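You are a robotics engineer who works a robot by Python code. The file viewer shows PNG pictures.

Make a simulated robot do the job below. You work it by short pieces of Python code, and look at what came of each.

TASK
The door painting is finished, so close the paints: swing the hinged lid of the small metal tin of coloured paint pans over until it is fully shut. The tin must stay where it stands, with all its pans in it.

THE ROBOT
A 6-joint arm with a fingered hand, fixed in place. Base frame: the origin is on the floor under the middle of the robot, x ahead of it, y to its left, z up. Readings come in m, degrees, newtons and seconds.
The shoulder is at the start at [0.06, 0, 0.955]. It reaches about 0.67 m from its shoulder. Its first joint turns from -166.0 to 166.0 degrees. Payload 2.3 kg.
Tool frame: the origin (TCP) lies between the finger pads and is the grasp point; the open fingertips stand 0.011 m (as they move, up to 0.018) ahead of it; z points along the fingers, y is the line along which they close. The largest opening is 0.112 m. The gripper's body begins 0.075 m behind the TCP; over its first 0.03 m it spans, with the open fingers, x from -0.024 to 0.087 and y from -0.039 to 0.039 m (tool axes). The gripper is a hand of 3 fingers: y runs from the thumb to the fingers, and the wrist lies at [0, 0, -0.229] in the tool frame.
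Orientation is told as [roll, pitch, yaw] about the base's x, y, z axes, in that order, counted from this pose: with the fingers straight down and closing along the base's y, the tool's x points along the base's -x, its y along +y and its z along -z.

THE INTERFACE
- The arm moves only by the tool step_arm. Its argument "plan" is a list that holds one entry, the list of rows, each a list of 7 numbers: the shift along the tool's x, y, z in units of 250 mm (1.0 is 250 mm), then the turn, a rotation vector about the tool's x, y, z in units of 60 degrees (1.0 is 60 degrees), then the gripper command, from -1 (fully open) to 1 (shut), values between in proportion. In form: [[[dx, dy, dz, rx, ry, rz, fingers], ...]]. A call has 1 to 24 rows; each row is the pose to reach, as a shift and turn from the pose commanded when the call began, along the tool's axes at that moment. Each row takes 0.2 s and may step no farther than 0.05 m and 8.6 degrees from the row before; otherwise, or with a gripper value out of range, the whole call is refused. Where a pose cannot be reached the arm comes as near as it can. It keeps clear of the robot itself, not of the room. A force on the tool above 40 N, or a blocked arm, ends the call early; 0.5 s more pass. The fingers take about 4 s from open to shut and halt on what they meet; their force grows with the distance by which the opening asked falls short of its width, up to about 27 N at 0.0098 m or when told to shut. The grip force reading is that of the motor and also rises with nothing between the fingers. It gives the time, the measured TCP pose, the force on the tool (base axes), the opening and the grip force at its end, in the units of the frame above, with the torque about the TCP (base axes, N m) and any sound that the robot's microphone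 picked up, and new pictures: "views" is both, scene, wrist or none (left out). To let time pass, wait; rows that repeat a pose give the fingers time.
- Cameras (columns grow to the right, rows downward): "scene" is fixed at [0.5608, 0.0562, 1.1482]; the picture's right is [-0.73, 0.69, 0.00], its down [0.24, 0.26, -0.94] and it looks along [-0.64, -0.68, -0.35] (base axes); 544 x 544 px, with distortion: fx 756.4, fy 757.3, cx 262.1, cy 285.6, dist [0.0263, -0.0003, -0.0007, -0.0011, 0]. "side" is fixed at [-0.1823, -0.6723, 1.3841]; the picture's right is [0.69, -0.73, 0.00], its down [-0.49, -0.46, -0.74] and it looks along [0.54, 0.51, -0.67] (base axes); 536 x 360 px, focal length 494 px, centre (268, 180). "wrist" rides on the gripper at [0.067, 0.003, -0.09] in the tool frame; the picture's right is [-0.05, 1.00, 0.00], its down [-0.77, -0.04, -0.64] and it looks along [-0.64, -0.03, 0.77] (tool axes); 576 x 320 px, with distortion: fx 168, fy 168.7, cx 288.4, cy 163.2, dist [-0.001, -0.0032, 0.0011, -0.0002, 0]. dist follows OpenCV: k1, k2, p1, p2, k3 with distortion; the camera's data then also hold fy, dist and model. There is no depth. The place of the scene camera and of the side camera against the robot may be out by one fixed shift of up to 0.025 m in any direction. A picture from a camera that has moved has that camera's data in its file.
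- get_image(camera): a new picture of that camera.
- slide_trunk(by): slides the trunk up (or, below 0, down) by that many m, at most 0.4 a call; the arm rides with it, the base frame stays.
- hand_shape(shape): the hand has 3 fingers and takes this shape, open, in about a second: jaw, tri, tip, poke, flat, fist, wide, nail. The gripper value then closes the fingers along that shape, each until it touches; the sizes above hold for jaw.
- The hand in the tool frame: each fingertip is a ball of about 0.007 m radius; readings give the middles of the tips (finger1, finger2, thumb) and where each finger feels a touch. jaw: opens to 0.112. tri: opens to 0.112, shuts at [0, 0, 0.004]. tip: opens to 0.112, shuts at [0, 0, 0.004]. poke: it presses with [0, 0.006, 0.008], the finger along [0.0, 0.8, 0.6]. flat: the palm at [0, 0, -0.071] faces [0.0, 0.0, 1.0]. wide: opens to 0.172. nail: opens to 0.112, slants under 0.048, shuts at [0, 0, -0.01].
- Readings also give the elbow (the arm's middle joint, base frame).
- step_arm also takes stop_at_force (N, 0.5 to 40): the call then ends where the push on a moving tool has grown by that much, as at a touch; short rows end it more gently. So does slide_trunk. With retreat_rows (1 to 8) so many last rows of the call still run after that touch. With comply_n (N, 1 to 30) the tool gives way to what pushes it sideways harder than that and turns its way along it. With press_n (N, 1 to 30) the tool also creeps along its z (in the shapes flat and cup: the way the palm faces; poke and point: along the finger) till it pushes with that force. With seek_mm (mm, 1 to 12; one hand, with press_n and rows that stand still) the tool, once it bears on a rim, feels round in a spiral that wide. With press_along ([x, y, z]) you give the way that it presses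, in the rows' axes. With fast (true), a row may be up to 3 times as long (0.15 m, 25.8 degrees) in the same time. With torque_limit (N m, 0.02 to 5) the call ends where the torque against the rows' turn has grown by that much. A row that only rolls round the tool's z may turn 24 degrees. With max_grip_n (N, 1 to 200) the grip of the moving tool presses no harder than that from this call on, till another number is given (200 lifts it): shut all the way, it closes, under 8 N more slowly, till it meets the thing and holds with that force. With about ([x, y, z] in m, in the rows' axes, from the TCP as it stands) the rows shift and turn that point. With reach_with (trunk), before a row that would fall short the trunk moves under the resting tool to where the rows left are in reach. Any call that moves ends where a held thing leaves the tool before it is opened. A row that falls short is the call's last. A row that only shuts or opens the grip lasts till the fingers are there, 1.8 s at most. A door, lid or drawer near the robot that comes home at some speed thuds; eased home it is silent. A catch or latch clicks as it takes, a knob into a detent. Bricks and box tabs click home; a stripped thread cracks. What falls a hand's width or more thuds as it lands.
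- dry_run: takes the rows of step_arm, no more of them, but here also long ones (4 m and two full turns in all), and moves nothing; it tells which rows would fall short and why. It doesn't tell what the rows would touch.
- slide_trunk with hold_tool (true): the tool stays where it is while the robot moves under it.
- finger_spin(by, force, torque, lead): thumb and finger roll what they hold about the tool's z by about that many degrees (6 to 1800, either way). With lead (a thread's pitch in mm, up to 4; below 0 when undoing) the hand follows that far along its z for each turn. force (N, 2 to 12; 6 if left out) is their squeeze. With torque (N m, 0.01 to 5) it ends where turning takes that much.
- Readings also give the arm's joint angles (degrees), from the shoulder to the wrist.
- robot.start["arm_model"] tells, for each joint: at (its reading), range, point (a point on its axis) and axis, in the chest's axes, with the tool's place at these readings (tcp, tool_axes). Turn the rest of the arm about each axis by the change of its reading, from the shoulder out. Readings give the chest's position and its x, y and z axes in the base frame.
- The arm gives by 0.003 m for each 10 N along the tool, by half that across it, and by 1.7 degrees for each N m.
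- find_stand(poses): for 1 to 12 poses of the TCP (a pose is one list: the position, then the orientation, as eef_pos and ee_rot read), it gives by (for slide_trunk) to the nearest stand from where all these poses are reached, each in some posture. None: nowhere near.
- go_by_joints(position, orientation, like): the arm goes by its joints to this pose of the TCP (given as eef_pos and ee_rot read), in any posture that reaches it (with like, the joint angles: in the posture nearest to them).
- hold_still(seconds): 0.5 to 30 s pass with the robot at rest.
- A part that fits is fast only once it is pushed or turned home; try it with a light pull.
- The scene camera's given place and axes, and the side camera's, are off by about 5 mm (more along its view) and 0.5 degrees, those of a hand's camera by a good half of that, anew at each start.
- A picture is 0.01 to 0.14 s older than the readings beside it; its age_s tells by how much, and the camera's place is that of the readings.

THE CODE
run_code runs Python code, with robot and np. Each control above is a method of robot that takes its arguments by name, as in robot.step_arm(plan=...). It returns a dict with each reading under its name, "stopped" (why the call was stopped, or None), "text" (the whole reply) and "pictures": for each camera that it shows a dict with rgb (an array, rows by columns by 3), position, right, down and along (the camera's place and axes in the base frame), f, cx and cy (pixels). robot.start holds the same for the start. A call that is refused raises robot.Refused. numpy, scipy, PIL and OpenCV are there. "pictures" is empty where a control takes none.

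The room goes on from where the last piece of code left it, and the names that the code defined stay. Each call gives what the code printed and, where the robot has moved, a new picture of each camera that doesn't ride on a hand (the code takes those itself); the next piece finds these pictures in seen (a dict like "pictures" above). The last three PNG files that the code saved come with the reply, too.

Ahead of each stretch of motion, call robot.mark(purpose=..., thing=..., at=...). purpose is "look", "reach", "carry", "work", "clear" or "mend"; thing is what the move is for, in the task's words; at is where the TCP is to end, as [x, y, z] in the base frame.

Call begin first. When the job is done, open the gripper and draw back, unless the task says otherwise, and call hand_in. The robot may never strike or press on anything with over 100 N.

Request:
begin()

```text
The code runs in /workdir/runs/start0.
time_s: 0.0
eef_pos: [-0.0585, -0.3371, 0.9742]
ee_rot: [0.0, -0.1, 0.1]
ft_force: [-0.5, -0.3, 0.7]
wrist_torque: [-0.02, -0.03, 0.01]
finger_gap: 0.1119
grip_force: 0.1
shape: jaw
fingertips: [[0.0103, 0.0619, 0.0051], [-0.01, 0.0617, 0.0045], [0.0008, -0.0638, 0.0043]]
joint angles: [109.3, 36.5, 0.0, 39.1, -48.1, 131.6, 112.7]
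elbow: [0.006, -0.1486, 1.1211]
trunk travel left (down, up): [-0.31, 0.28]
chest position: [-0.0008, -0.0006, 0.955]
chest axes: [[1.0, 0.0002, 0.0016], [-0.0002, 1.0, 0.0], [-0.0016, 0.0, 1.0]]
at 0 s; pictures: scene, side
```

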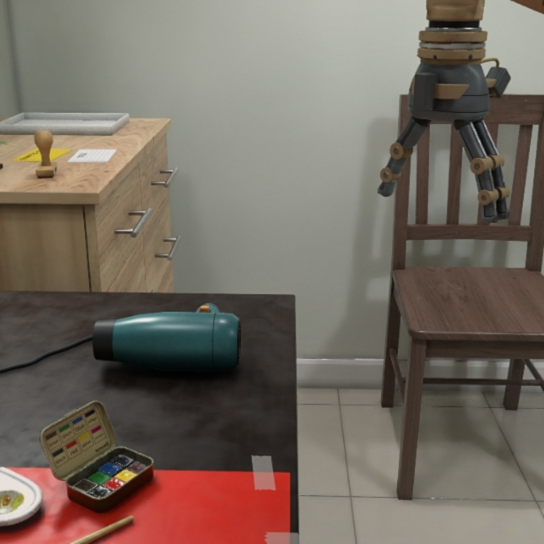

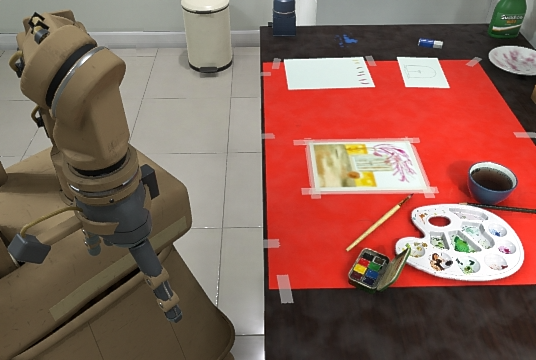

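```python
import numpy as np, cv2
from PIL import Image
print(robot.start.keys())
print(robot.start['text'])
print(robot.start['arm_model'])
P={}
for c in ['scene','side','wrist']:
    r=robot.get_image(camera=c)
    p=r['pictures'][c]
    P[c]=p
    print(c,{k:v for k,v in p.items() if k!='rgb'})
def crop(p,x0,y0,x1,y1,s,name):
    im=Image.fromarray(p['rgb'][y0:y1,x0:x1]).resize(((x1-x0)*s,(y1-y0)*s),Image.BICUBIC)
    im.save(name)
crop(P['scene'],20,385,180,545-1,6,'a.png')
crop(P['side'],330,225,430,305,10,'b.png')
Image.fromarray(P['wrist']['rgb']).save('c.png')
```

```text
dict_keys(['stopped', 'text', 'time_s', 'eef_pos', 'ee_rot', 'ft_force', 'wrist_torque', 'finger_gap', 'grip_force', 'shape', 'fingertips', 'joint angles', 'elbow', 'trunk travel left (down, up)', 'chest position', 'chest axes', 'pictures', 'arm_model'])
time_s: 0.0
eef_pos: [-0.0585, -0.3371, 0.9742]
ee_rot: [0.0, -0.1, 0.1]
ft_force: [-0.5, -0.3, 0.7]
wrist_torque: [-0.02, -0.03, 0.01]
finger_gap: 0.1119
grip_force: 0.1
shape: jaw
fingertips: [[0.0103, 0.0619, 0.0051], [-0.01, 0.0617, 0.0045], [0.0008, -0.0638, 0.0043]]
joint angles: [109.3, 36.5, 0.0, 39.1, -48.1, 131.6, 112.7]
elbow: [0.006, -0.1486, 1.1211]
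trunk travel left (down, up): [-0.31, 0.28]
chest position: [-0.0008, -0.0006, 0.955]
chest axes: [[1.0, 0.0002, 0.0016], [-0.0002, 1.0, 0.0], [-0.0016, 0.0, 1.0]]
{'at': [109.25, 36.46, 0.0, 39.15, -48.05, 131.62, 112.72], 'range': [[-164.0, 164.0], [-84.0, 118.0], [0.0, 0.0], [2.0, 147.0], [-164.0, 164.0], [-164.0, 164.0], [-172.0, 172.0]], 'point': [[0.0613, 0.0, -0.1412], [0.0615, 0.0, 0.0], [0.0481, -0.0386, 0.0552], [0.009, -0.1512, 0.1663], [-0.0101, -0.206, 0.2121], [-0.0559, -0.3373, 0.2479], [-0.056, -0.3373, 0.1779]], 'axis': [[-0.0016, 0.0, -1.0], [0.9441, -0.3297, -0.0015], [0.0, 0.0, 0.0], [0.9441, -0.3297, -0.0015], [-0.319, -0.9145, 0.2489], [0.3332, -0.7993, -0.5001], [-0.0015, -0.0007, -1.0]], 'slides': [False, False, False, False, False, False, False], 'tcp': [-0.0563, -0.3375, 0.0192], 'tool_axes': [[-1.0, 0.0007, 0.0015], [0.0007, 1.0, -0.0007], [-0.0015, -0.0007, -1.0]]}
scene {'position': array([0.5608, 0.0562, 1.1482]), 'right': array([-0.7276,  0.686 ,  0.    ]), 'down': array([ 0.2404,  0.255 , -0.9366]), 'along': array([-0.6425, -0.6814, -0.3505]), 'f': 756.4, 'cx': 262.1, 'cy': 285.6, 'fy': 757.3, 'dist': array([ 0.0263, -0.0003, -0.0007, -0.0011,  0.    ]), 'model': 'radial', 'age_s': 0.024}
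side {'position': array([-0.1823, -0.6723,  1.3841]), 'right': array([ 0.6875, -0.7262,  0.    ]), 'down': array([-0.488 , -0.462 , -0.7405]), 'along': array([ 0.5378,  0.5091, -0.672 ]), 'f': 494.5, 'cx': 268.0, 'cy': 180.0, 'age_s': 0.038}
wrist {'position': array([-0.1264, -0.3347,  1.0631]), 'right': array([ 4.790e-02,  9.989e-01, -3.000e-04]), 'down': array([ 0.7691, -0.0367,  0.6381]), 'along': array([ 0.6373, -0.0309, -0.7699]), 'f': 168.0, 'cx': 288.4, 'cy': 163.2, 'fy': 168.7, 'dist': array([-0.001 , -0.0032,  0.0011, -0.0002,  0.    ]), 'model': 'radial', 'age_s': 0.035}
at 0 s; pictures: a.png, b.png, c.png
```

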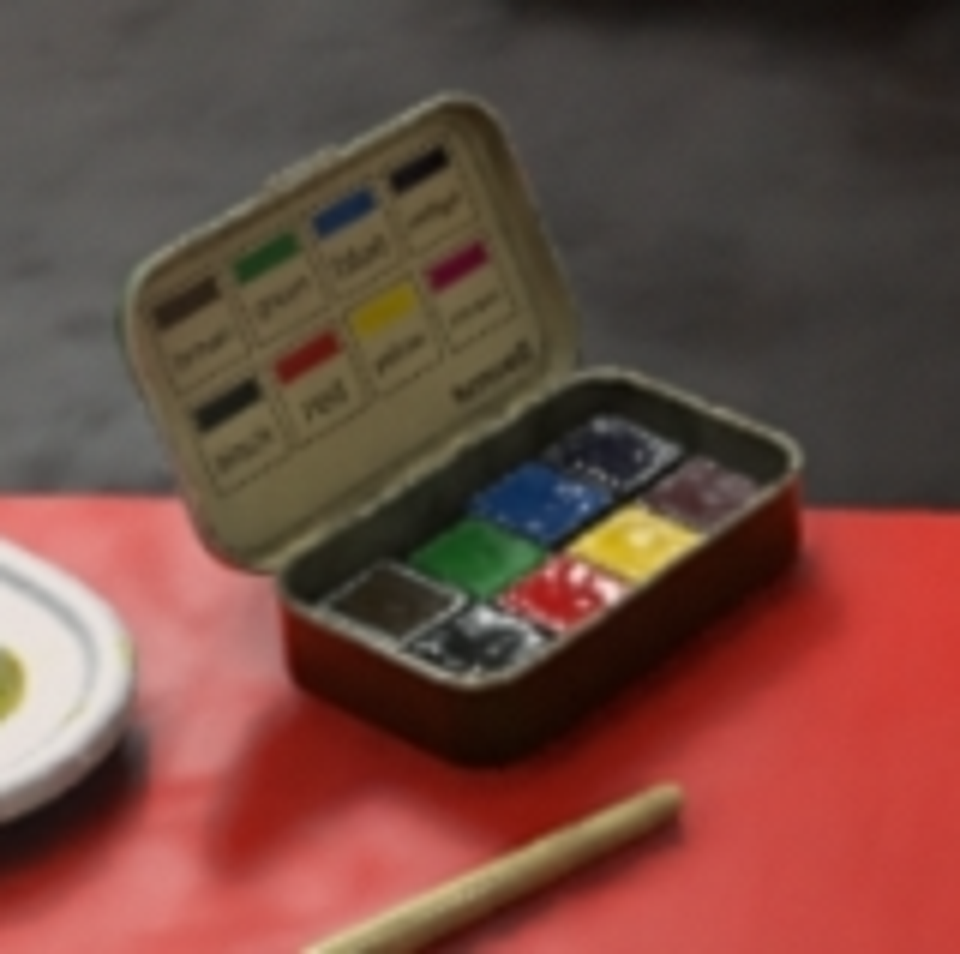

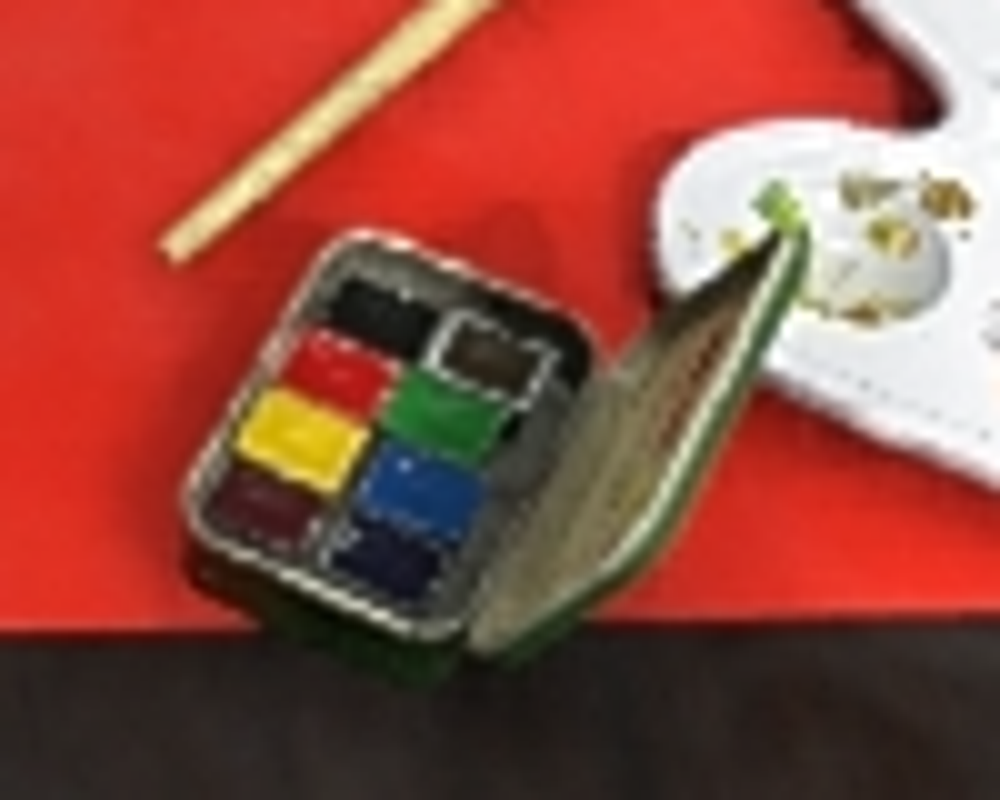

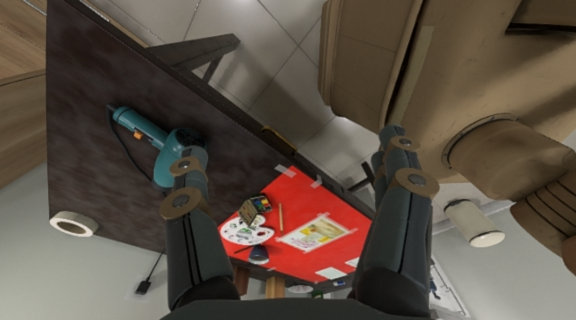

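```python
def ray(p,u,v):
    K=np.array([[p['f'],0,p['cx']],[0,p.get('fy',p['f']),p['cy']],[0,0,1]])
    d=np.array(p.get('dist',np.zeros(5)),float)
    x,y=cv2.undistortPoints(np.array([[[u,v]]],float),K,d)[0,0]
    r=x*p['right']+y*p['down']+p['along']
    return np.array(p['position']),r/np.linalg.norm(r)
def proj(p,X):
    X=np.atleast_2d(X)-p['position']
    Xc=np.stack([X@p['right'],X@p['down'],X@p['along']],1)
    K=np.array([[p['f'],0,p['cx']],[0,p.get('fy',p['f']),p['cy']],[0,0,1]])
    d=np.array(p.get('dist',np.zeros(5)),float)
    return cv2.projectPoints(Xc,np.zeros(3),np.zeros(3),K,d)[0][:,0]
def tri(rays):
    A=np.zeros((3,3));b=np.zeros(3)
    for o,d in rays:
        M=np.eye(3)-np.outer(d,d);A+=M;b+=M@o
    X=np.linalg.solve(A,b)
    return X,[np.linalg.norm(np.cross(X-o,d)) for o,d in rays]
sc=lambda X,Y:(20+(X+.5)/6-.5,385+(Y+.5)/6-.5)
sd=lambda X,Y:(330+(X+.5)/10-.5,225+(Y+.5)/10-.5)
pts={'yellow':((635,542),(303,440)),'red':((563,593),(340,377)),'green':((478,556),(445,420)),'blue':((540,500),(422,492)),'brown':((392,600),(490,357)),'indigo':((610,455),(385,560)),'crimson':((703,492),(268,505)),
'brush':((678,795),(170,250)),'lidL':((135,280),(795,228)),'lidR':((475,100),(625,560)),
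'rimFL':((470,686),(350,238)),'rimFR':((797,450),(190,515)),'rimBL':((283,590),(590,330)),'rimBR':((610,372),(445,632))}
np.set_printoptions(precision=4,suppress=True)
T={}
for k,(a,b) in pts.items():
    X,e=tri([ray(P['scene'],*sc(*a)),ray(P['side'],*sd(*b))]);T[k]=X
    print(k,X,np.round(e,4),proj(P['wrist'],X))
crop(P['wrist'],220,170,300,250,10,'c.png')
crop(P['scene'],360,100,530,240,6,'a.png')
crop(P['side'],60,200,210,340,6,'b.png')
from scipy.spatial.transform import Rotation as Rot
R0=np.diag([-1.,1,-1])
def Rof(rpy): return Rot.from_euler('xyz',rpy,degrees=True).as_matrix()@R0
s=robot.start
for t in s['fingertips']:
    X=np.array(s['eef_pos'])+Rof(s['ee_rot'])@np.array(t)
    print(X,(proj(P['scene'],X)-[360,100]+.5)*6,(proj(P['side'],X)-[60,200]+.5)*6)
```

```text
yellow [ 0.2624 -0.443   0.7588] [0.005 0.005] [[257.4088 201.0619]]
red [ 0.2767 -0.4399  0.7586] [0.0051 0.0051] [[259.2639 204.0328]]
green [ 0.2807 -0.4568  0.7585] [0.0054 0.0054] [[253.8228 205.0192]]
blue [ 0.2666 -0.4623  0.7588] [0.0053 0.0053] [[251.0717 202.152 ]]
brown [ 0.2957 -0.4552  0.7591] [0.0052 0.0052] [[255.2147 208.221 ]]
indigo [ 0.2522 -0.4654  0.7585] [0.0053 0.0053] [[249.0553 198.9667]]
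crimson [ 0.2482 -0.4464  0.7591] [0.0051 0.0051] [[255.3654 198.0224]]
brush [ 0.2851 -0.4005  0.7499] [0.0057 0.0057] [[273.1232 202.9831]]
lidL [ 0.3127 -0.4903  0.8041] [0.0056 0.0056] [[241.7301 225.3637]]
lidR [ 0.2465 -0.5049  0.8012] [0.0044 0.0044] [[230.8937 211.0405]]
rimFL [ 0.2997 -0.4261  0.7615] [0.0044 0.0044] [[264.9196 209.398 ]]
rimFR [ 0.2353 -0.4403  0.7635] [0.0052 0.0052] [[256.5364 196.2463]]
rimBL [ 0.3081 -0.4646  0.7623] [0.0058 0.0058] [[252.6932 211.6479]]
rimBR [ 0.2435 -0.4803  0.7627] [0.0065 0.0065] [[242.897  198.3462]]
[-0.0689 -0.2752  0.9691] [[930.0639 668.487 ]] [[ 99.3179 258.1179]]
[-0.0486 -0.2754  0.9697] [[859.4723 688.3939]] [[196.606  195.7306]]
[-0.0592 -0.4009  0.9699] [[224.3792 535.6876]] [[559.8707 628.2318]]
at 0 s; pictures: c.png, a.png, b.png
```

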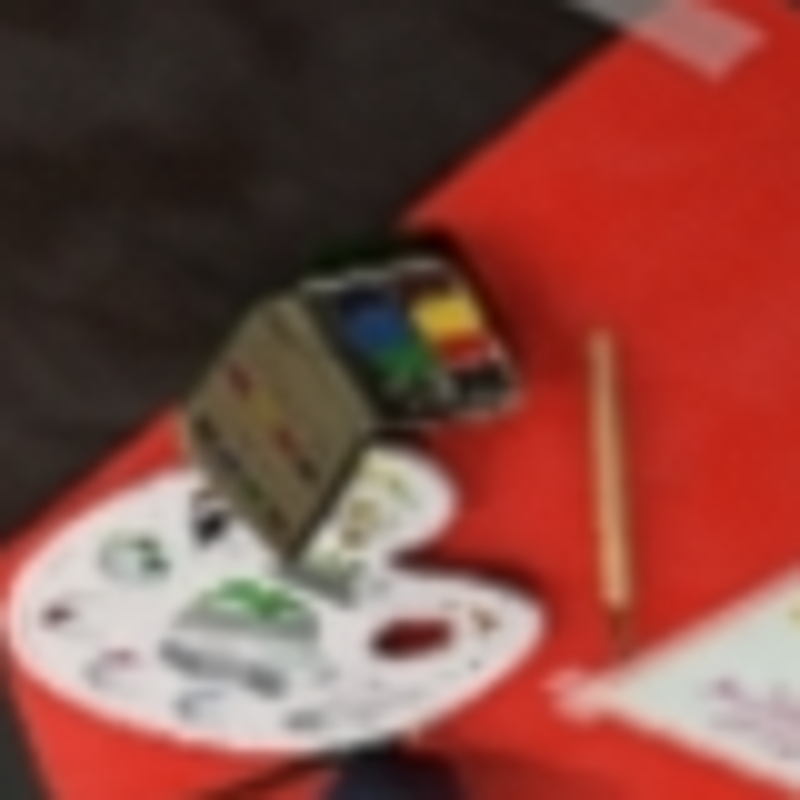

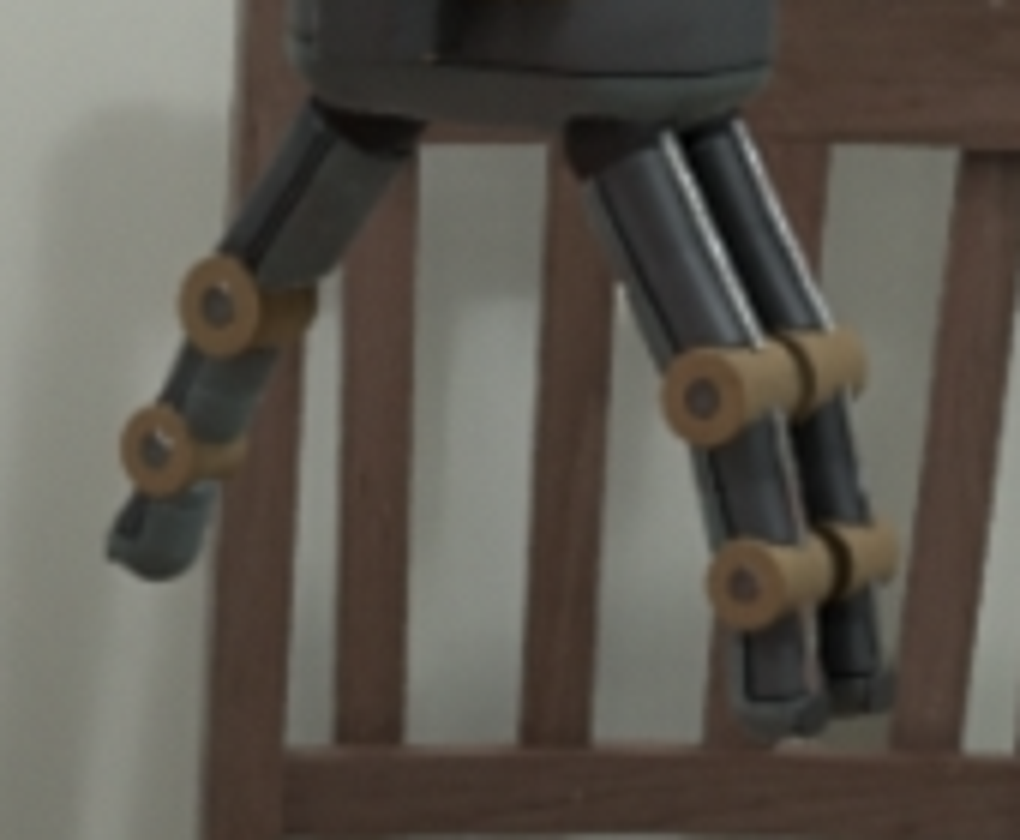

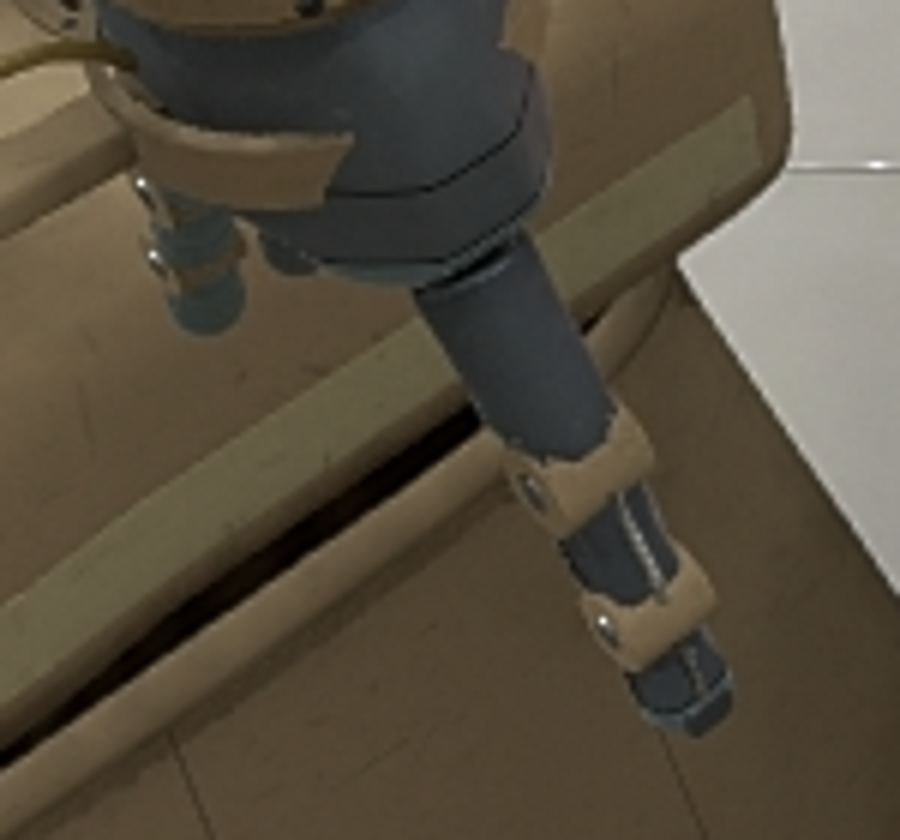

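```python
from scipy.optimize import least_squares
def cc(x0,y0,s): return lambda X,Y:(x0+(X+.5)/s-.5,y0+(Y+.5)/s-.5)
wr=cc(220,170,10); sf=cc(360,100,6); df=cc(60,200,6)
views={'scene':('scene',P['scene'],None),'side':('side',P['side'],None),'w0':('wrist',P['wrist'],None)}
obs=[]  # (view, name, uv, sigma)
for k,(a,b) in pts.items():
    sg=0.5 if k in('yellow','red','green','blue','brown','indigo','crimson','brush') else 2.0
    obs+= [('scene',k,sc(*a),sg),('side',k,sd(*b),sg)]
for k,a in {'yellow':(442,315),'blue':(375,327),'red':(462,352),'green':(400,360),'brush':(600,335)}.items(): obs.append(('w0',k,wr(*a),0.5))
for k,a in {'lidL':(290,560),'lidR':(187,420)}.items(): obs.append(('w0',k,wr(*a),1.2))
known={}
for n,t in zip(['f1','f2','th'],s['fingertips']): known[n]=np.array(s['eef_pos'])+Rof(s['ee_rot'])@np.array(t)
for n,a,b in [('f1',(853,680),(207,298)),('f2',(778,703),(297,240)),('th',(162,542),(682,688))]:
    obs+=[('scene',n,sf(*a),1.),('side',n,df(*b),1.2)]
def adj(p,d,common=np.zeros(3)):
    q=dict(p);A=np.stack([p['right'],p['down'],p['along']],1)
    q['position']=p['position']+A@d[:3]+common
    A2=A@Rot.from_rotvec(d[3:6]).as_matrix()
    q['right'],q['down'],q['along']=A2.T
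    return q
def cam(x,kind,p):
    if kind=='scene': return adj(p,x[3:9],x[:3])
    if kind=='side': return adj(p,x[9:15],x[:3])
    return adj(p,x[15:21])
sig=np.r_[[.015]*3,.004,.004,.007,[.007]*3,.004,.004,.007,[.007]*3,.002,.002,.003,[.004]*3]
def BA(verbose=True):
    names=sorted({o[1] for o in obs if o[1] not in known})
    x0=np.r_[np.zeros(21),np.concatenate([tri([ray(views[o[0]][1],*o[2]) for o in obs if o[1]==n])[0] for n in names])]
    def res(x):
        C={v:cam(x,k,p) for v,(k,p,_) in views.items()}
        X=dict(known);X.update({n:x[21+3*i:24+3*i] for i,n in enumerate(names)})
        return np.r_[x[:21]/sig,np.concatenate([(proj(C[v],X[n])[0]-uv)/sg for v,n,uv,sg in obs])]
    r=least_squares(res,x0,x_scale=0.01)
    cov=np.linalg.inv(r.jac.T@r.jac);sdv=np.sqrt(np.diag(cov))
    X={n:r.x[21+3*i:24+3*i] for i,n in enumerate(names)}
    if verbose:
        print('cost',r.cost,r.x[:21])
        for i,n in enumerate(names): print(n,X[n],sdv[21+3*i:24+3*i])
        print([(o[0],o[1],np.round(e,1)) for o,e in zip(obs,r.fun[21:].reshape(-1,2)) if np.abs(e).max()>1.2])
    return r.x[:21],X
cx,X=BA()
```

```text
cost 5.572048756979121 [-0.0055  0.0154  0.0042 -0.0019 -0.0007  0.0015 -0.0017 -0.0038 -0.0018
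 -0.003  -0.0006  0.0027  0.0002 -0.0054 -0.0018 -0.0002 -0.0002  0.0002
  0.0004 -0.0004  0.0002]
blue [ 0.262  -0.4432  0.7632] [0.0024 0.0021 0.0024]
brown [ 0.2912 -0.4358  0.7637] [0.0026 0.0022 0.0025]
brush [ 0.2799 -0.3815  0.7546] [0.0025 0.002  0.0025]
crimson [ 0.2436 -0.4276  0.7636] [0.0023 0.002  0.0023]
green [ 0.2761 -0.4376  0.763 ] [0.0025 0.0021 0.0024]
indigo [ 0.2478 -0.4464  0.7629] [0.0024 0.0021 0.0024]
lidL [ 0.3084 -0.4701  0.808 ] [0.0031 0.0029 0.0028]
lidR [ 0.2431 -0.4851  0.8054] [0.0029 0.0027 0.0027]
red [ 0.2723 -0.4207  0.7634] [0.0025 0.002  0.0024]
rimBL [ 0.3034 -0.4448  0.7667] [0.0032 0.0033 0.0033]
rimBR [ 0.2387 -0.461   0.7669] [0.003  0.0031 0.0031]
rimFL [ 0.2953 -0.4071  0.7663] [0.0032 0.0032 0.0033]
rimFR [ 0.2307 -0.4216  0.768 ] [0.003  0.003  0.0031]
yellow [ 0.2578 -0.4241  0.7633] [0.0024 0.002  0.0024]
[]
at 0 s; pictures: none, as the robot has not moved
```

```python
C={v:cam(cx,k,p) for v,(k,p,_) in views.items()}
def rrect(a,b,r,n=12):
    out=[]
    for (sx,sy,a0) in [(1,1,0),(-1,1,90),(-1,-1,180),(1,-1,270)]:
        for t in np.radians(np.linspace(a0,a0+90,n)): out.append([sx*(a-r)+r*np.cos(t),sy*(b-r)+r*np.sin(t)])
    out.append(out[0]);return np.array(out)
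def model(m):
    x,y,z,yaw,a,b,r,ang,hv,hz=m
    u=np.array([np.cos(yaw),np.sin(yaw),0]);v=np.array([-np.sin(yaw),np.cos(yaw),0]);w=np.array([0,0,1.])
    c=np.array([x,y,z]);q=rrect(a,b,r)
    rim=c+q[:,:1]*u+q[:,1:]*v
    H=c-(b+hv)*v+hz*w
    e=np.cos(ang)*v+np.sin(ang)*w
    q=rrect(a+.0008,b+.0008,r+.0008)
    lid=H+q[:,:1]*u+(q[:,1:]+b+hv)*e
    return rim,lid,H,u,v
def dpoly(pt,poly):
    A=poly[:-1];B=poly[1:];d=B-A
    t=np.clip(((pt-A)*d).sum(1)/np.maximum((d*d).sum(1),1e-12),0,1)
    return np.linalg.norm(A+t[:,None]*d-pt,axis=1).min()
rim_o={'scene':[sc(*a) for a in [(283,592),(310,612),(380,648),(440,678),(470,686),(510,676),(600,615),(700,545),(780,488),(797,460),(780,435),(720,410),(650,380),(610,372),(575,380),(500,425),(400,490),(320,545)]],
'side':[sd(*a) for a in [(365,236),(335,246),(300,300),(250,385),(205,465),(190,505),(205,535),(270,570),(350,608),(420,634),(455,625),(590,345),(570,315),(500,285),(430,255)]]}
lid_o={'scene':[sc(*a) for a in [(128,310),(135,275),(170,245),(240,205),(370,135),(440,98),(475,100),(505,135),(540,220),(572,310),(150,390),(185,490),(215,550),(250,570)]],
'side':[sd(*a) for a in [(790,228),(795,255),(760,325),(710,420),(660,510),(625,555),(570,595),(510,640),(480,650),(720,275),(660,320)]]}
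def fit(C,m0):
    def res(m):
        rim,lid,H,u,v=model(m);r=[]
        for vw in rim_o:
            pr=proj(C[vw],rim);r+=[dpoly(np.array(p),pr) for p in rim_o[vw]]
        for vw in lid_o:
            pl=proj(C[vw],lid);r+=[dpoly(np.array(p),pl) for p in lid_o[vw]]
        return np.r_[r,(m[8]-.001)/.002,m[9]/.002]
    r=least_squares(res,m0,x_scale=[.01,.01,.01,.1,.01,.01,.01,.1,.01,.01])
    print(r.cost,r.x,np.degrees(r.x[[3,7]]));return r.x
m=fit(C,[.267,-.4335,.768,np.radians(13.5),.036,.024,.008,np.radians(117),.001,0])
rim,lid,H,u,v=model(m);print(H,u,v,lid[:,2].max())
def overlay(p,q,box,s,polys,name,pts_=()):
    x0,y0,x1,y1=box
    im=np.array(Image.fromarray(p['rgb'][y0:y1,x0:x1]).resize(((x1-x0)*s,(y1-y0)*s),Image.BICUBIC))
    for pl in polys:
        a=(proj(q,pl)-[x0,y0]+.5)*s-.5
        cv2.polylines(im,[a.round().astype(np.int32)],False,(0,255,255),1)
    for t in pts_:
        a=(proj(q,t)[0]-[x0,y0]+.5)*s-.5
        rr=0.007*q['f']/((t-q['position'])@q['along'])*s
        cv2.circle(im,tuple(int(k) for k in a.round()),int(rr),(255,255,0),1)
    Image.fromarray(im).save(name)
overlay(P['scene'],C['scene'],(20,385,180,544),6,[rim,lid,rim-[0,0,.015]],'a.png')
overlay(P['side'],C['side'],(330,225,430,305),10,[rim,lid,rim-[0,0,.015]],'b.png')
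print(robot.find_stand(poses=[list(H-0.06*v+[0,0,.04])+[0,0,14],list(H+0.04*v+[0,0,.012])+[0,0,14]])['text'])
```

```text
5.5639357170839325 [ 0.2669 -0.434   0.7666  0.2244  0.0354  0.0231  0.0092  2.0167  0.0019
 -0.0019] [ 12.8599 115.548 ]
[ 0.2724 -0.4584  0.7647] [0.9749 0.2226 0.    ] [-0.2226  0.9749  0.    ] 0.8089147681340384
by: None
at 0 s; pictures: scene, side, a.png, b.png
```

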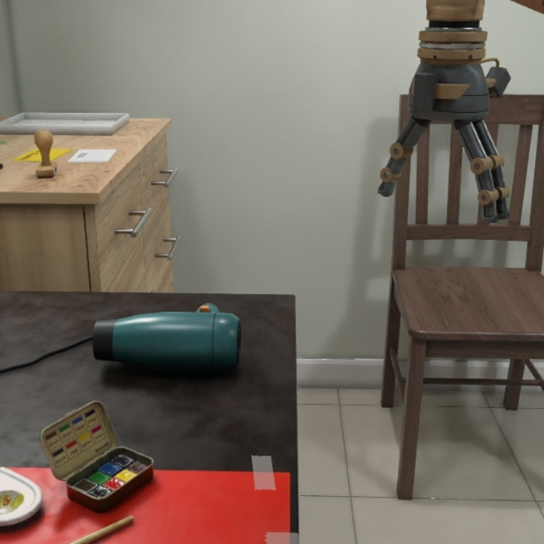

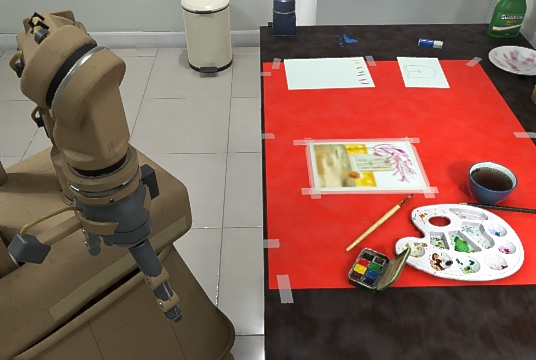

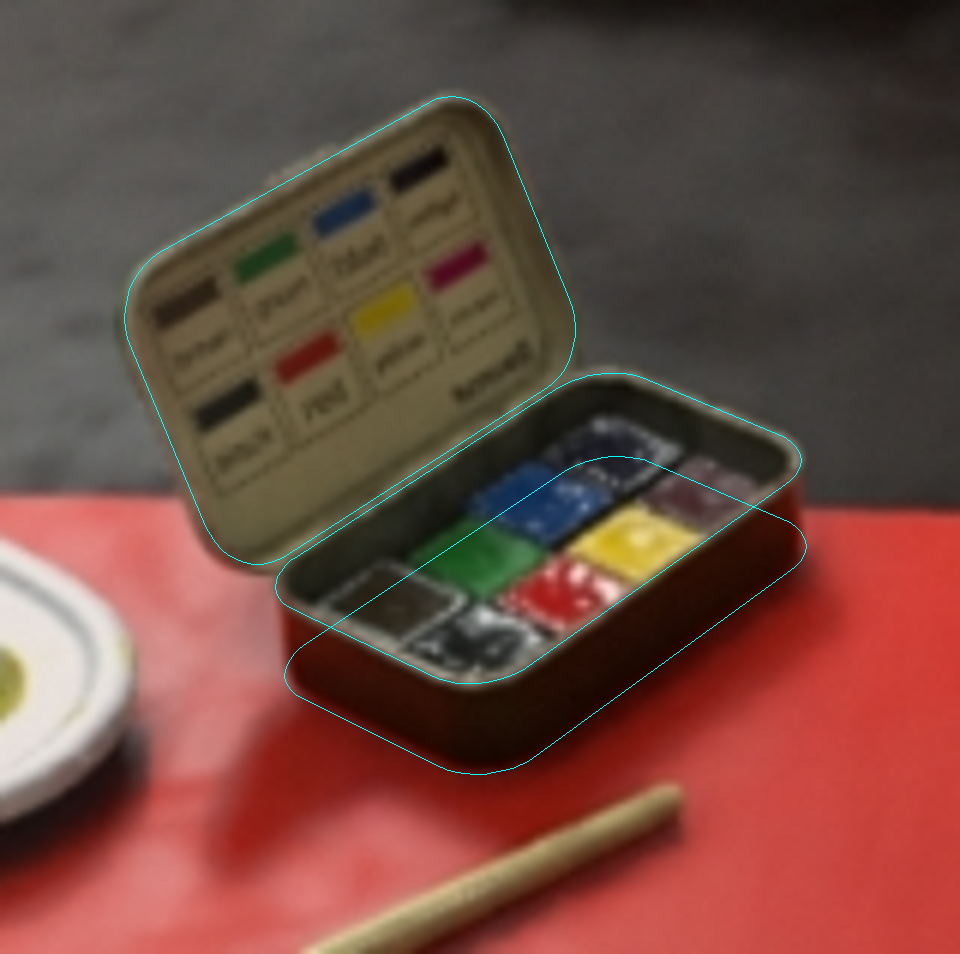

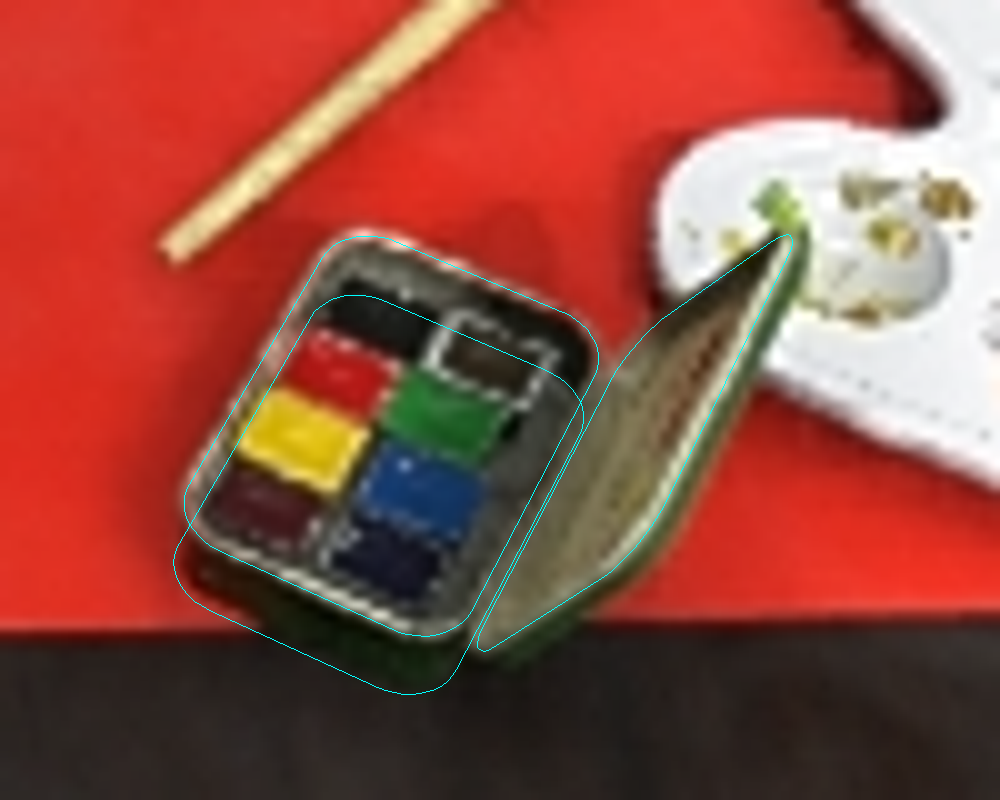

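```python
Rs=Rof(s['ee_rot']);ps=np.array(s['eef_pos'])
for n,a,b in [('th distal',df(605,628),(186,166)),('th mid',df(530,490),(181,202)),('f1 distal',df(157,262),(405,144)),('f1 mid',df(145,192),(417,181))]:
    Xh,e=tri([ray(C['side'],*a),ray(C['w0'],*b)]);print(n,Rs.T@(Xh-ps),e)
def onz(q,uv,z):
    o,d=ray(q,*uv);return o+d*(z-o[2])/d[2]
print('dryer',onz(C['scene'],(235,370),.755),onz(C['scene'],(100,362),.76))
print('palette',[onz(C['side'],a,.76) for a in [(396,246),(405,262),(440,278)]])
print('brush',onz(C['side'],(347,250),.755),onz(C['side'],(411,196),.755),'cup',onz(C['side'],(490,195),.755))
TH=np.array(s['fingertips'][2]);Z=np.array([0,0,1.])
def pose(tip,roll,yaw=13.):
    R=Rof([roll,0,yaw]);return tip-R@TH,R
def rows(cur,poses,g=-1):
    p0,R_=cur
    return [list(R_.T@(p-p0)/.25)+list(np.degrees(Rot.from_matrix(R_.T@R).as_rotvec())/60)+[g] for p,R in poses]
cur=(ps,Rs)
for roll in (-12,-14,-16,-18):
    pp=[pose(H-.045*v+.095*Z,roll-3),pose(H-.043*v+.040*Z,roll),pose(H+.036*v+.012*Z,4)]
    print(roll,[round(np.linalg.norm(p-R[:,2]*.229-[.06,0,.955]),4) for p,R in pp],[ (p+R@np.array([0,.062,.005])) for p,R in pp])
    print(robot.dry_run(plan=[rows(cur,pp)])['text'])
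```

```text
th distal [ 0.0085 -0.0594 -0.0156] [np.float64(0.00011526071060216472), np.float64(0.00011526071060218138)]
th mid [ 0.0095 -0.0485 -0.042 ] [np.float64(6.923069809076518e-05), np.float64(6.923069809081699e-05)]
f1 distal [ 0.0156  0.0617 -0.0122] [np.float64(0.0008051040493707315), np.float64(0.0008051040493708525)]
f1 mid [ 0.017   0.0504 -0.0407] [np.float64(0.001097207442889189), np.float64(0.0010972074428892461)]
dryer [ 0.0447 -0.5226  0.755 ] [ 0.152  -0.6375  0.76  ]
palette [array([ 0.3386, -0.4384,  0.76  ]), array([ 0.3202, -0.467 ,  0.76  ]), array([ 0.3307, -0.5231,  0.76  ])]
brush [ 0.28   -0.3831  0.755 ] [ 0.4635 -0.3908  0.755 ] cup [ 0.5658 -0.4944  0.755 ]
-12 [np.float64(0.4451), np.float64(0.4439), np.float64(0.4283)] [array([ 0.2559, -0.3839,  0.8265]), array([ 0.2551, -0.3804,  0.7779]), array([ 0.237 , -0.3008,  0.7848])]
every row is in reach
fingertips at the last pose, as now bent (base frame): [[0.227, -0.304, 0.784], [0.247, -0.3, 0.784], [0.265, -0.424, 0.776]]
-14 [np.float64(0.4372), np.float64(0.4362), np.float64(0.4283)] [array([ 0.2562, -0.3851,  0.8223]), array([ 0.2554, -0.3814,  0.7736]), array([ 0.237 , -0.3008,  0.7848])]
every row is in reach
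fingertips at the last pose, as now bent (base frame): [[0.227, -0.304, 0.784], [0.247, -0.3, 0.784], [0.265, -0.424, 0.776]]
-16 [np.float64(0.4295), np.float64(0.4286), np.float64(0.4283)] [array([ 0.2565, -0.3864,  0.8181]), array([ 0.2556, -0.3825,  0.7694]), array([ 0.237 , -0.3008,  0.7848])]
would fall short: row 1, 2 (row 1: joint 6 at its end (1 is at the shoulder); short by 0.034 m and 2.0 degrees; another posture of the arm reaches the last pose; with reach_with the robot looks for a place from which the rows are in reach)
fingertips at the last pose, as now bent (base frame): [[0.227, -0.304, 0.784], [0.247, -0.3, 0.784], [0.265, -0.424, 0.776]]
-18 [np.float64(0.4218), np.float64(0.4212), np.float64(0.4283)] [array([ 0.2569, -0.3879,  0.814 ]), array([ 0.2559, -0.3838,  0.7652]), array([ 0.237 , -0.3008,  0.7848])]
would fall short: row 1, 2, 3 (row 1: joint 6 at its end (1 is at the shoulder); short by 0.067 m and 4.0 degrees; another posture of the arm reaches the last pose; with reach_with the robot looks for a place from which the rows are in reach)
fingertips at the last pose, as now bent (base frame): [[0.227, -0.304, 0.784], [0.247, -0.3, 0.784], [0.265, -0.424, 0.776]]
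at 0 s; pictures: scene, side
```

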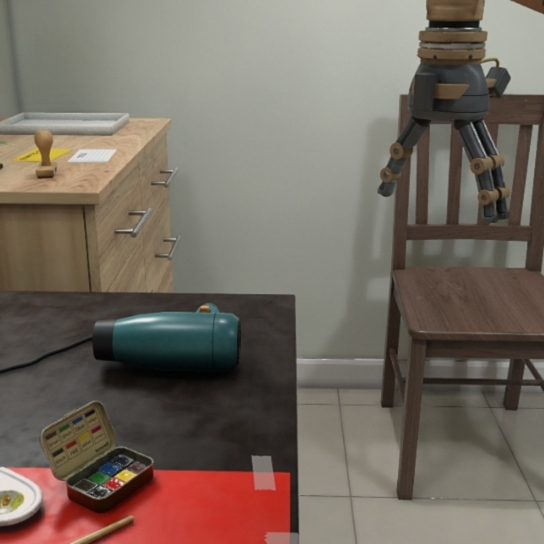

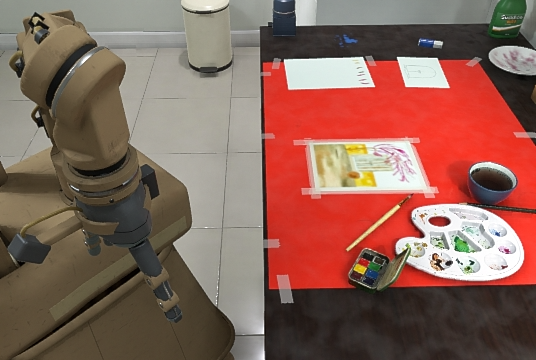

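```python
AM=robot.start['arm_model'];CP=np.array(s['chest position']);CA=np.array(s['chest axes']).T
def fk(q):
    R=np.eye(3);t=np.zeros(3)
    for i in range(7):
        a=np.array(AM['axis'][i],float)
        if np.linalg.norm(a)<.5: continue
        Ri=Rot.from_rotvec(a/np.linalg.norm(a)*np.radians(q[i]-AM['at'][i])).as_matrix();pt=np.array(AM['point'][i])
        t=t+R@(pt-Ri@pt);R=R@Ri
    return CP+CA@(R@np.array(AM['tcp'])+t),CA@R@np.array(AM['tool_axes']).T
def ik(p,R,q0):
    def res(q):
        p1,R1=fk(q);return np.r_[(p1-p)*1000,np.degrees(Rot.from_matrix(R.T@R1).as_rotvec())*4,q[2]]
    r=least_squares(res,q0);return r.x,np.linalg.norm(r.fun)
print(fk(s['joint angles']))
for yaw in (13,20,24):
    q=np.array(s['joint angles'],float);q[0]=70;q[1]=65
    for tip,roll in [(H-.045*v+.085*Z,-16),(H-.043*v+.038*Z,-14),(H-.012*v+.042*Z,-8),(H+.02*v+.036*Z,-2),(H+.036*v+.012*Z,3)]:
        p,R=pose(tip,roll,yaw);q,e=ik(p,R,q);print(yaw,roll,q.round(1),round(e,2),p+R@np.array([0,.062,.005]))
```

```text
(array([-0.0577, -0.3381,  0.974 ]), array([[-1.    ,  0.0011, -0.001 ],
       [ 0.0011,  1.    , -0.0007],
       [ 0.001 , -0.0007, -1.    ]]))
13 -16 [ 62.9  78.5  -0.   -3.8 -39.  109.2 158.5] 0.0 [ 0.2561 -0.3845  0.8144]
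13 -14 [ 63.   86.   -0.   -7.6 -37.3 106.8 159.7] 0.0 [ 0.2554 -0.3814  0.7716]
13 -8 [ 62.8  86.9  -0.  -14.  -44.9 123.5 150.9] 0.0 [ 0.2479 -0.3487  0.7885]
13 -2 [ 62.5  89.5   0.  -20.8 -55.  140.8 139.8] 0.0 [ 0.2405 -0.3163  0.7957]
13 3 [ 62.6  91.6   0.  -19.7 -56.4 144.3 137.5] 0.0 [ 0.2369 -0.3007  0.7826]
20 -16 [ 64.9  80.1  -0.   -7.4 -37.7 111.4 148.6] 0.0 [ 0.2419 -0.3886  0.8144]
20 -14 [ 64.9  87.3  -0.  -10.6 -36.  108.6 150.1] 0.0 [ 0.2411 -0.3855  0.7716]
20 -8 [ 64.3  87.8   0.  -16.1 -44.6 124.9 141.7] 0.0 [ 0.2333 -0.3529  0.7885]
20 -2 [ 63.7  90.1  -0.  -22.1 -55.8 142.2 130.7] 0.0 [ 0.2257 -0.3205  0.7957]
20 3 [ 63.5  92.1  -0.  -20.8 -57.9 145.7 128.4] 0.0 [ 0.2222 -0.305   0.7826]
24 -16 [ 66.1  80.4  -0.   -8.  -36.4 111.8 143.5] 0.0 [ 0.2341 -0.3917  0.8144]
24 -14 [ 66.   87.6   0.  -11.1 -34.9 108.8 145. ] 0.0 [ 0.2332 -0.3887  0.7716]
24 -8 [ 65.2  88.    0.  -16.5 -44.1 125.2 136.8] 0.0 [ 0.2252 -0.3561  0.7885]
24 -2 [ 64.4  90.3  -0.  -22.5 -55.9 142.5 125.8] 0.0 [ 0.2176 -0.3238  0.7957]
24 3 [ 64.   92.2  -0.  -21.  -58.5 146.  123.5] 0.0 [ 0.214  -0.3082  0.7826]
at 0 s; pictures: none, as the robot has not moved
```

```python
def ik(p,R,q0):
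    def res(q):
        p1,R1=fk(q);return np.r_[(p1-p)*1000,np.degrees(Rot.from_matrix(R.T@R1).as_rotvec())*4,q[2]]
    lo=np.full(7,-400.);lo[3]=16
    r=least_squares(res,q0,bounds=(lo,400));return r.x,np.linalg.norm(r.fun)
for yaw in (13,20,24):
    q=np.array([63,58,0,38,-40,80,170.])
    for tip,roll in [(H-.045*v+.075*Z,-15),(H-.043*v+.038*Z,-14),(H-.012*v+.042*Z,-8),(H+.02*v+.036*Z,-2),(H+.036*v+.012*Z,3)]:
        p,R=pose(tip,roll,yaw);q,e=ik(p,R,q);print(yaw,roll,q.round(1),round(e,2))
from scipy.spatial.transform import Slerp
def path(a,b,n,bulge=np.zeros(3)):
    sl=Slerp([0,1],Rot.from_matrix([a[1],b[1]]));out=[]
    for i in range(1,n+1):
        t=i/n;t=t*t*(3-2*t)
        out.append((a[0]*(1-t)+b[0]*t+4*t*(1-t)*np.array(bulge),sl(t).as_matrix()))
    return out
YAW=24
A1=pose(H-.045*v+.075*Z,-15,YAW)
pp=path(cur,A1,14,[0,-.015,.025])
print(A1[0]);print(robot.dry_run(plan=[rows(cur,pp+[pose(H-.043*v+.038*Z,-14,YAW),pose(H-.012*v+.042*Z,-8,YAW),pose(H+.036*v+.012*Z,3,YAW)])])['text'])
```

```text
13 -15 [ 63.   62.4  -0.   32.1 -28.2  84.3 170.4] 0.0
13 -14 [ 63.   63.7   0.   38.7 -24.9  75.5 174. ] 0.0
13 -8 [ 62.8  58.5  -0.   45.1 -25.3  81.3 171.7] 0.0
13 -2 [ 62.5  54.7  -0.   51.9 -25.1  84.9 170.1] 0.0
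13 3 [ 62.6  57.8  -0.   50.8 -25.2  88.4 168.2] 0.0
20 -15 [ 64.9  60.3   0.   36.1 -24.6  81.2 162.2] 0.0
20 -14 [ 64.9  62.2  -0.   41.7 -21.7  73.1 165.2] 0.0
20 -8 [ 64.3  57.4   0.   47.2 -23.5  79.7 163.3] 0.0
20 -2 [ 63.7  54.   -0.   53.2 -24.5  84.  162.2] 0.0
20 3 [ 63.4  57.3   0.   51.9 -25.4  87.9 160.7] 0.0
24 -15 [ 66.1  60.1  -0.   36.7 -23.   80.8 156.9] 0.0
24 -14 [ 66.   62.   -0.   42.2 -20.2  72.8 159.7] 0.0
24 -8 [ 65.2  57.2   0.   47.6 -22.7  79.4 158.3] 0.0
24 -2 [ 64.3  53.8  -0.   53.6 -24.2  83.7 157.5] 0.0
24 3 [ 63.9  57.1  -0.   52.1 -25.6  87.7 156.4] 0.0
[ 0.2577 -0.4447  0.8274]
every row is in reach
fingertips at the last pose, as now bent (base frame): [[0.205, -0.313, 0.782], [0.223, -0.305, 0.782], [0.265, -0.423, 0.777]]
at 0 s; pictures: scene, side
```

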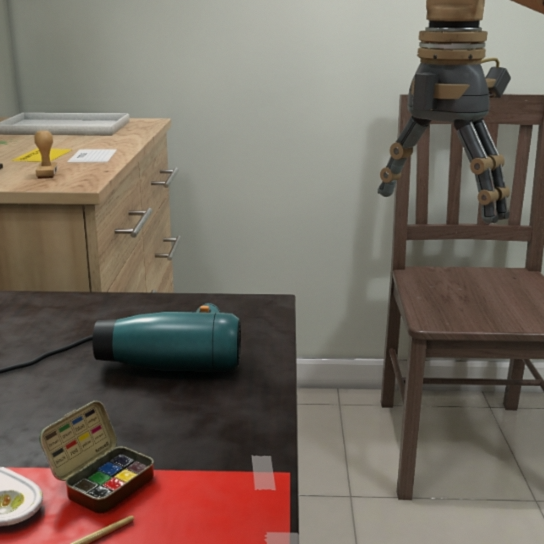

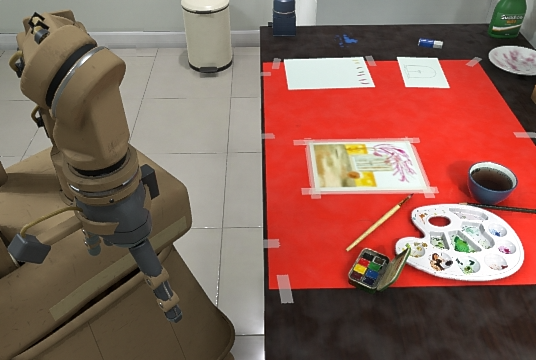

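```python
YAW=21
def go(poses,**kw):
    global cur,last
    r=robot.step_arm(plan=[rows(cur,poses)],**kw);last=r
    meas=(np.array(r['eef_pos']),Rof(r['ee_rot']))
    cur=poses[-1] if r['stopped'] is None else meas
    print(r['text']);print('err',meas[0]-poses[-1][0])
    t=meas[0]+meas[1]@np.array(r['fingertips'][2]);print('thumb',t,'uvz',(t-H)@u,(t-H)@v,(t-H)[2])
    return r
A1=pose(H-.045*v+.075*Z,-15,YAW)
pp=path(cur,A1,14,[0,-.015,.025])
d=robot.dry_run(plan=[rows(cur,pp)])['text'];print(d)
if d.startswith('every'):
    robot.mark(purpose='reach',thing='hinged lid of the paint tin',at=[float(k) for k in A1[0]])
    r1=go(pp)
    P1={c:robot.get_image(camera=c)['pictures'][c] for c in ['scene','side','wrist']}
    crop(P1['wrist'],140,50,440,290,4,'c.png')
    crop(P1['scene'],0,300,240,544,5,'a.png')
    crop(P1['side'],310,180,450,310,8,'b.png')
```

```text
every row is in reach
fingertips at the last pose, as now bent (base frame): [[0.23, -0.393, 0.806], [0.249, -0.386, 0.806], [0.283, -0.502, 0.839]]
time_s: 3.2
eef_pos: [0.2601, -0.4451, 0.8258]
ee_rot: [-14.8, 0.0, 20.8]
ft_force: [0.1, 0.0, 0.2]
wrist_torque: [0.01, 0.02, -0.04]
finger_gap: 0.1119
grip_force: 0.1
shape: jaw
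fingertips: [[0.0103, 0.0619, 0.0051], [-0.01, 0.0617, 0.0045], [0.0008, -0.0638, 0.0043]]
joint angles: [65.1, 62.2, 0.0, 32.4, -25.3, 83.7, 160.2]
elbow: [0.1519, -0.1963, 1.0366]
joints allow a turn about the tool's z of: [10.0, -330.0]
trunk travel left (down, up): [-0.31, 0.28]
chest position: [-0.0002, -0.0011, 0.9556]
chest axes: [[1.0, 0.0, 0.0007], [0.0, 1.0, 0.0002], [-0.0007, -0.0002, 1.0]]
err [-0.0006 -0.0017 -0.0016]
thumb [ 0.2816 -0.5041  0.8379] uvz -0.0011820867532159804 -0.04654683892744569 0.07319956738671474
at 3 s; pictures: scene, side, c.png, a.png, b.png
```

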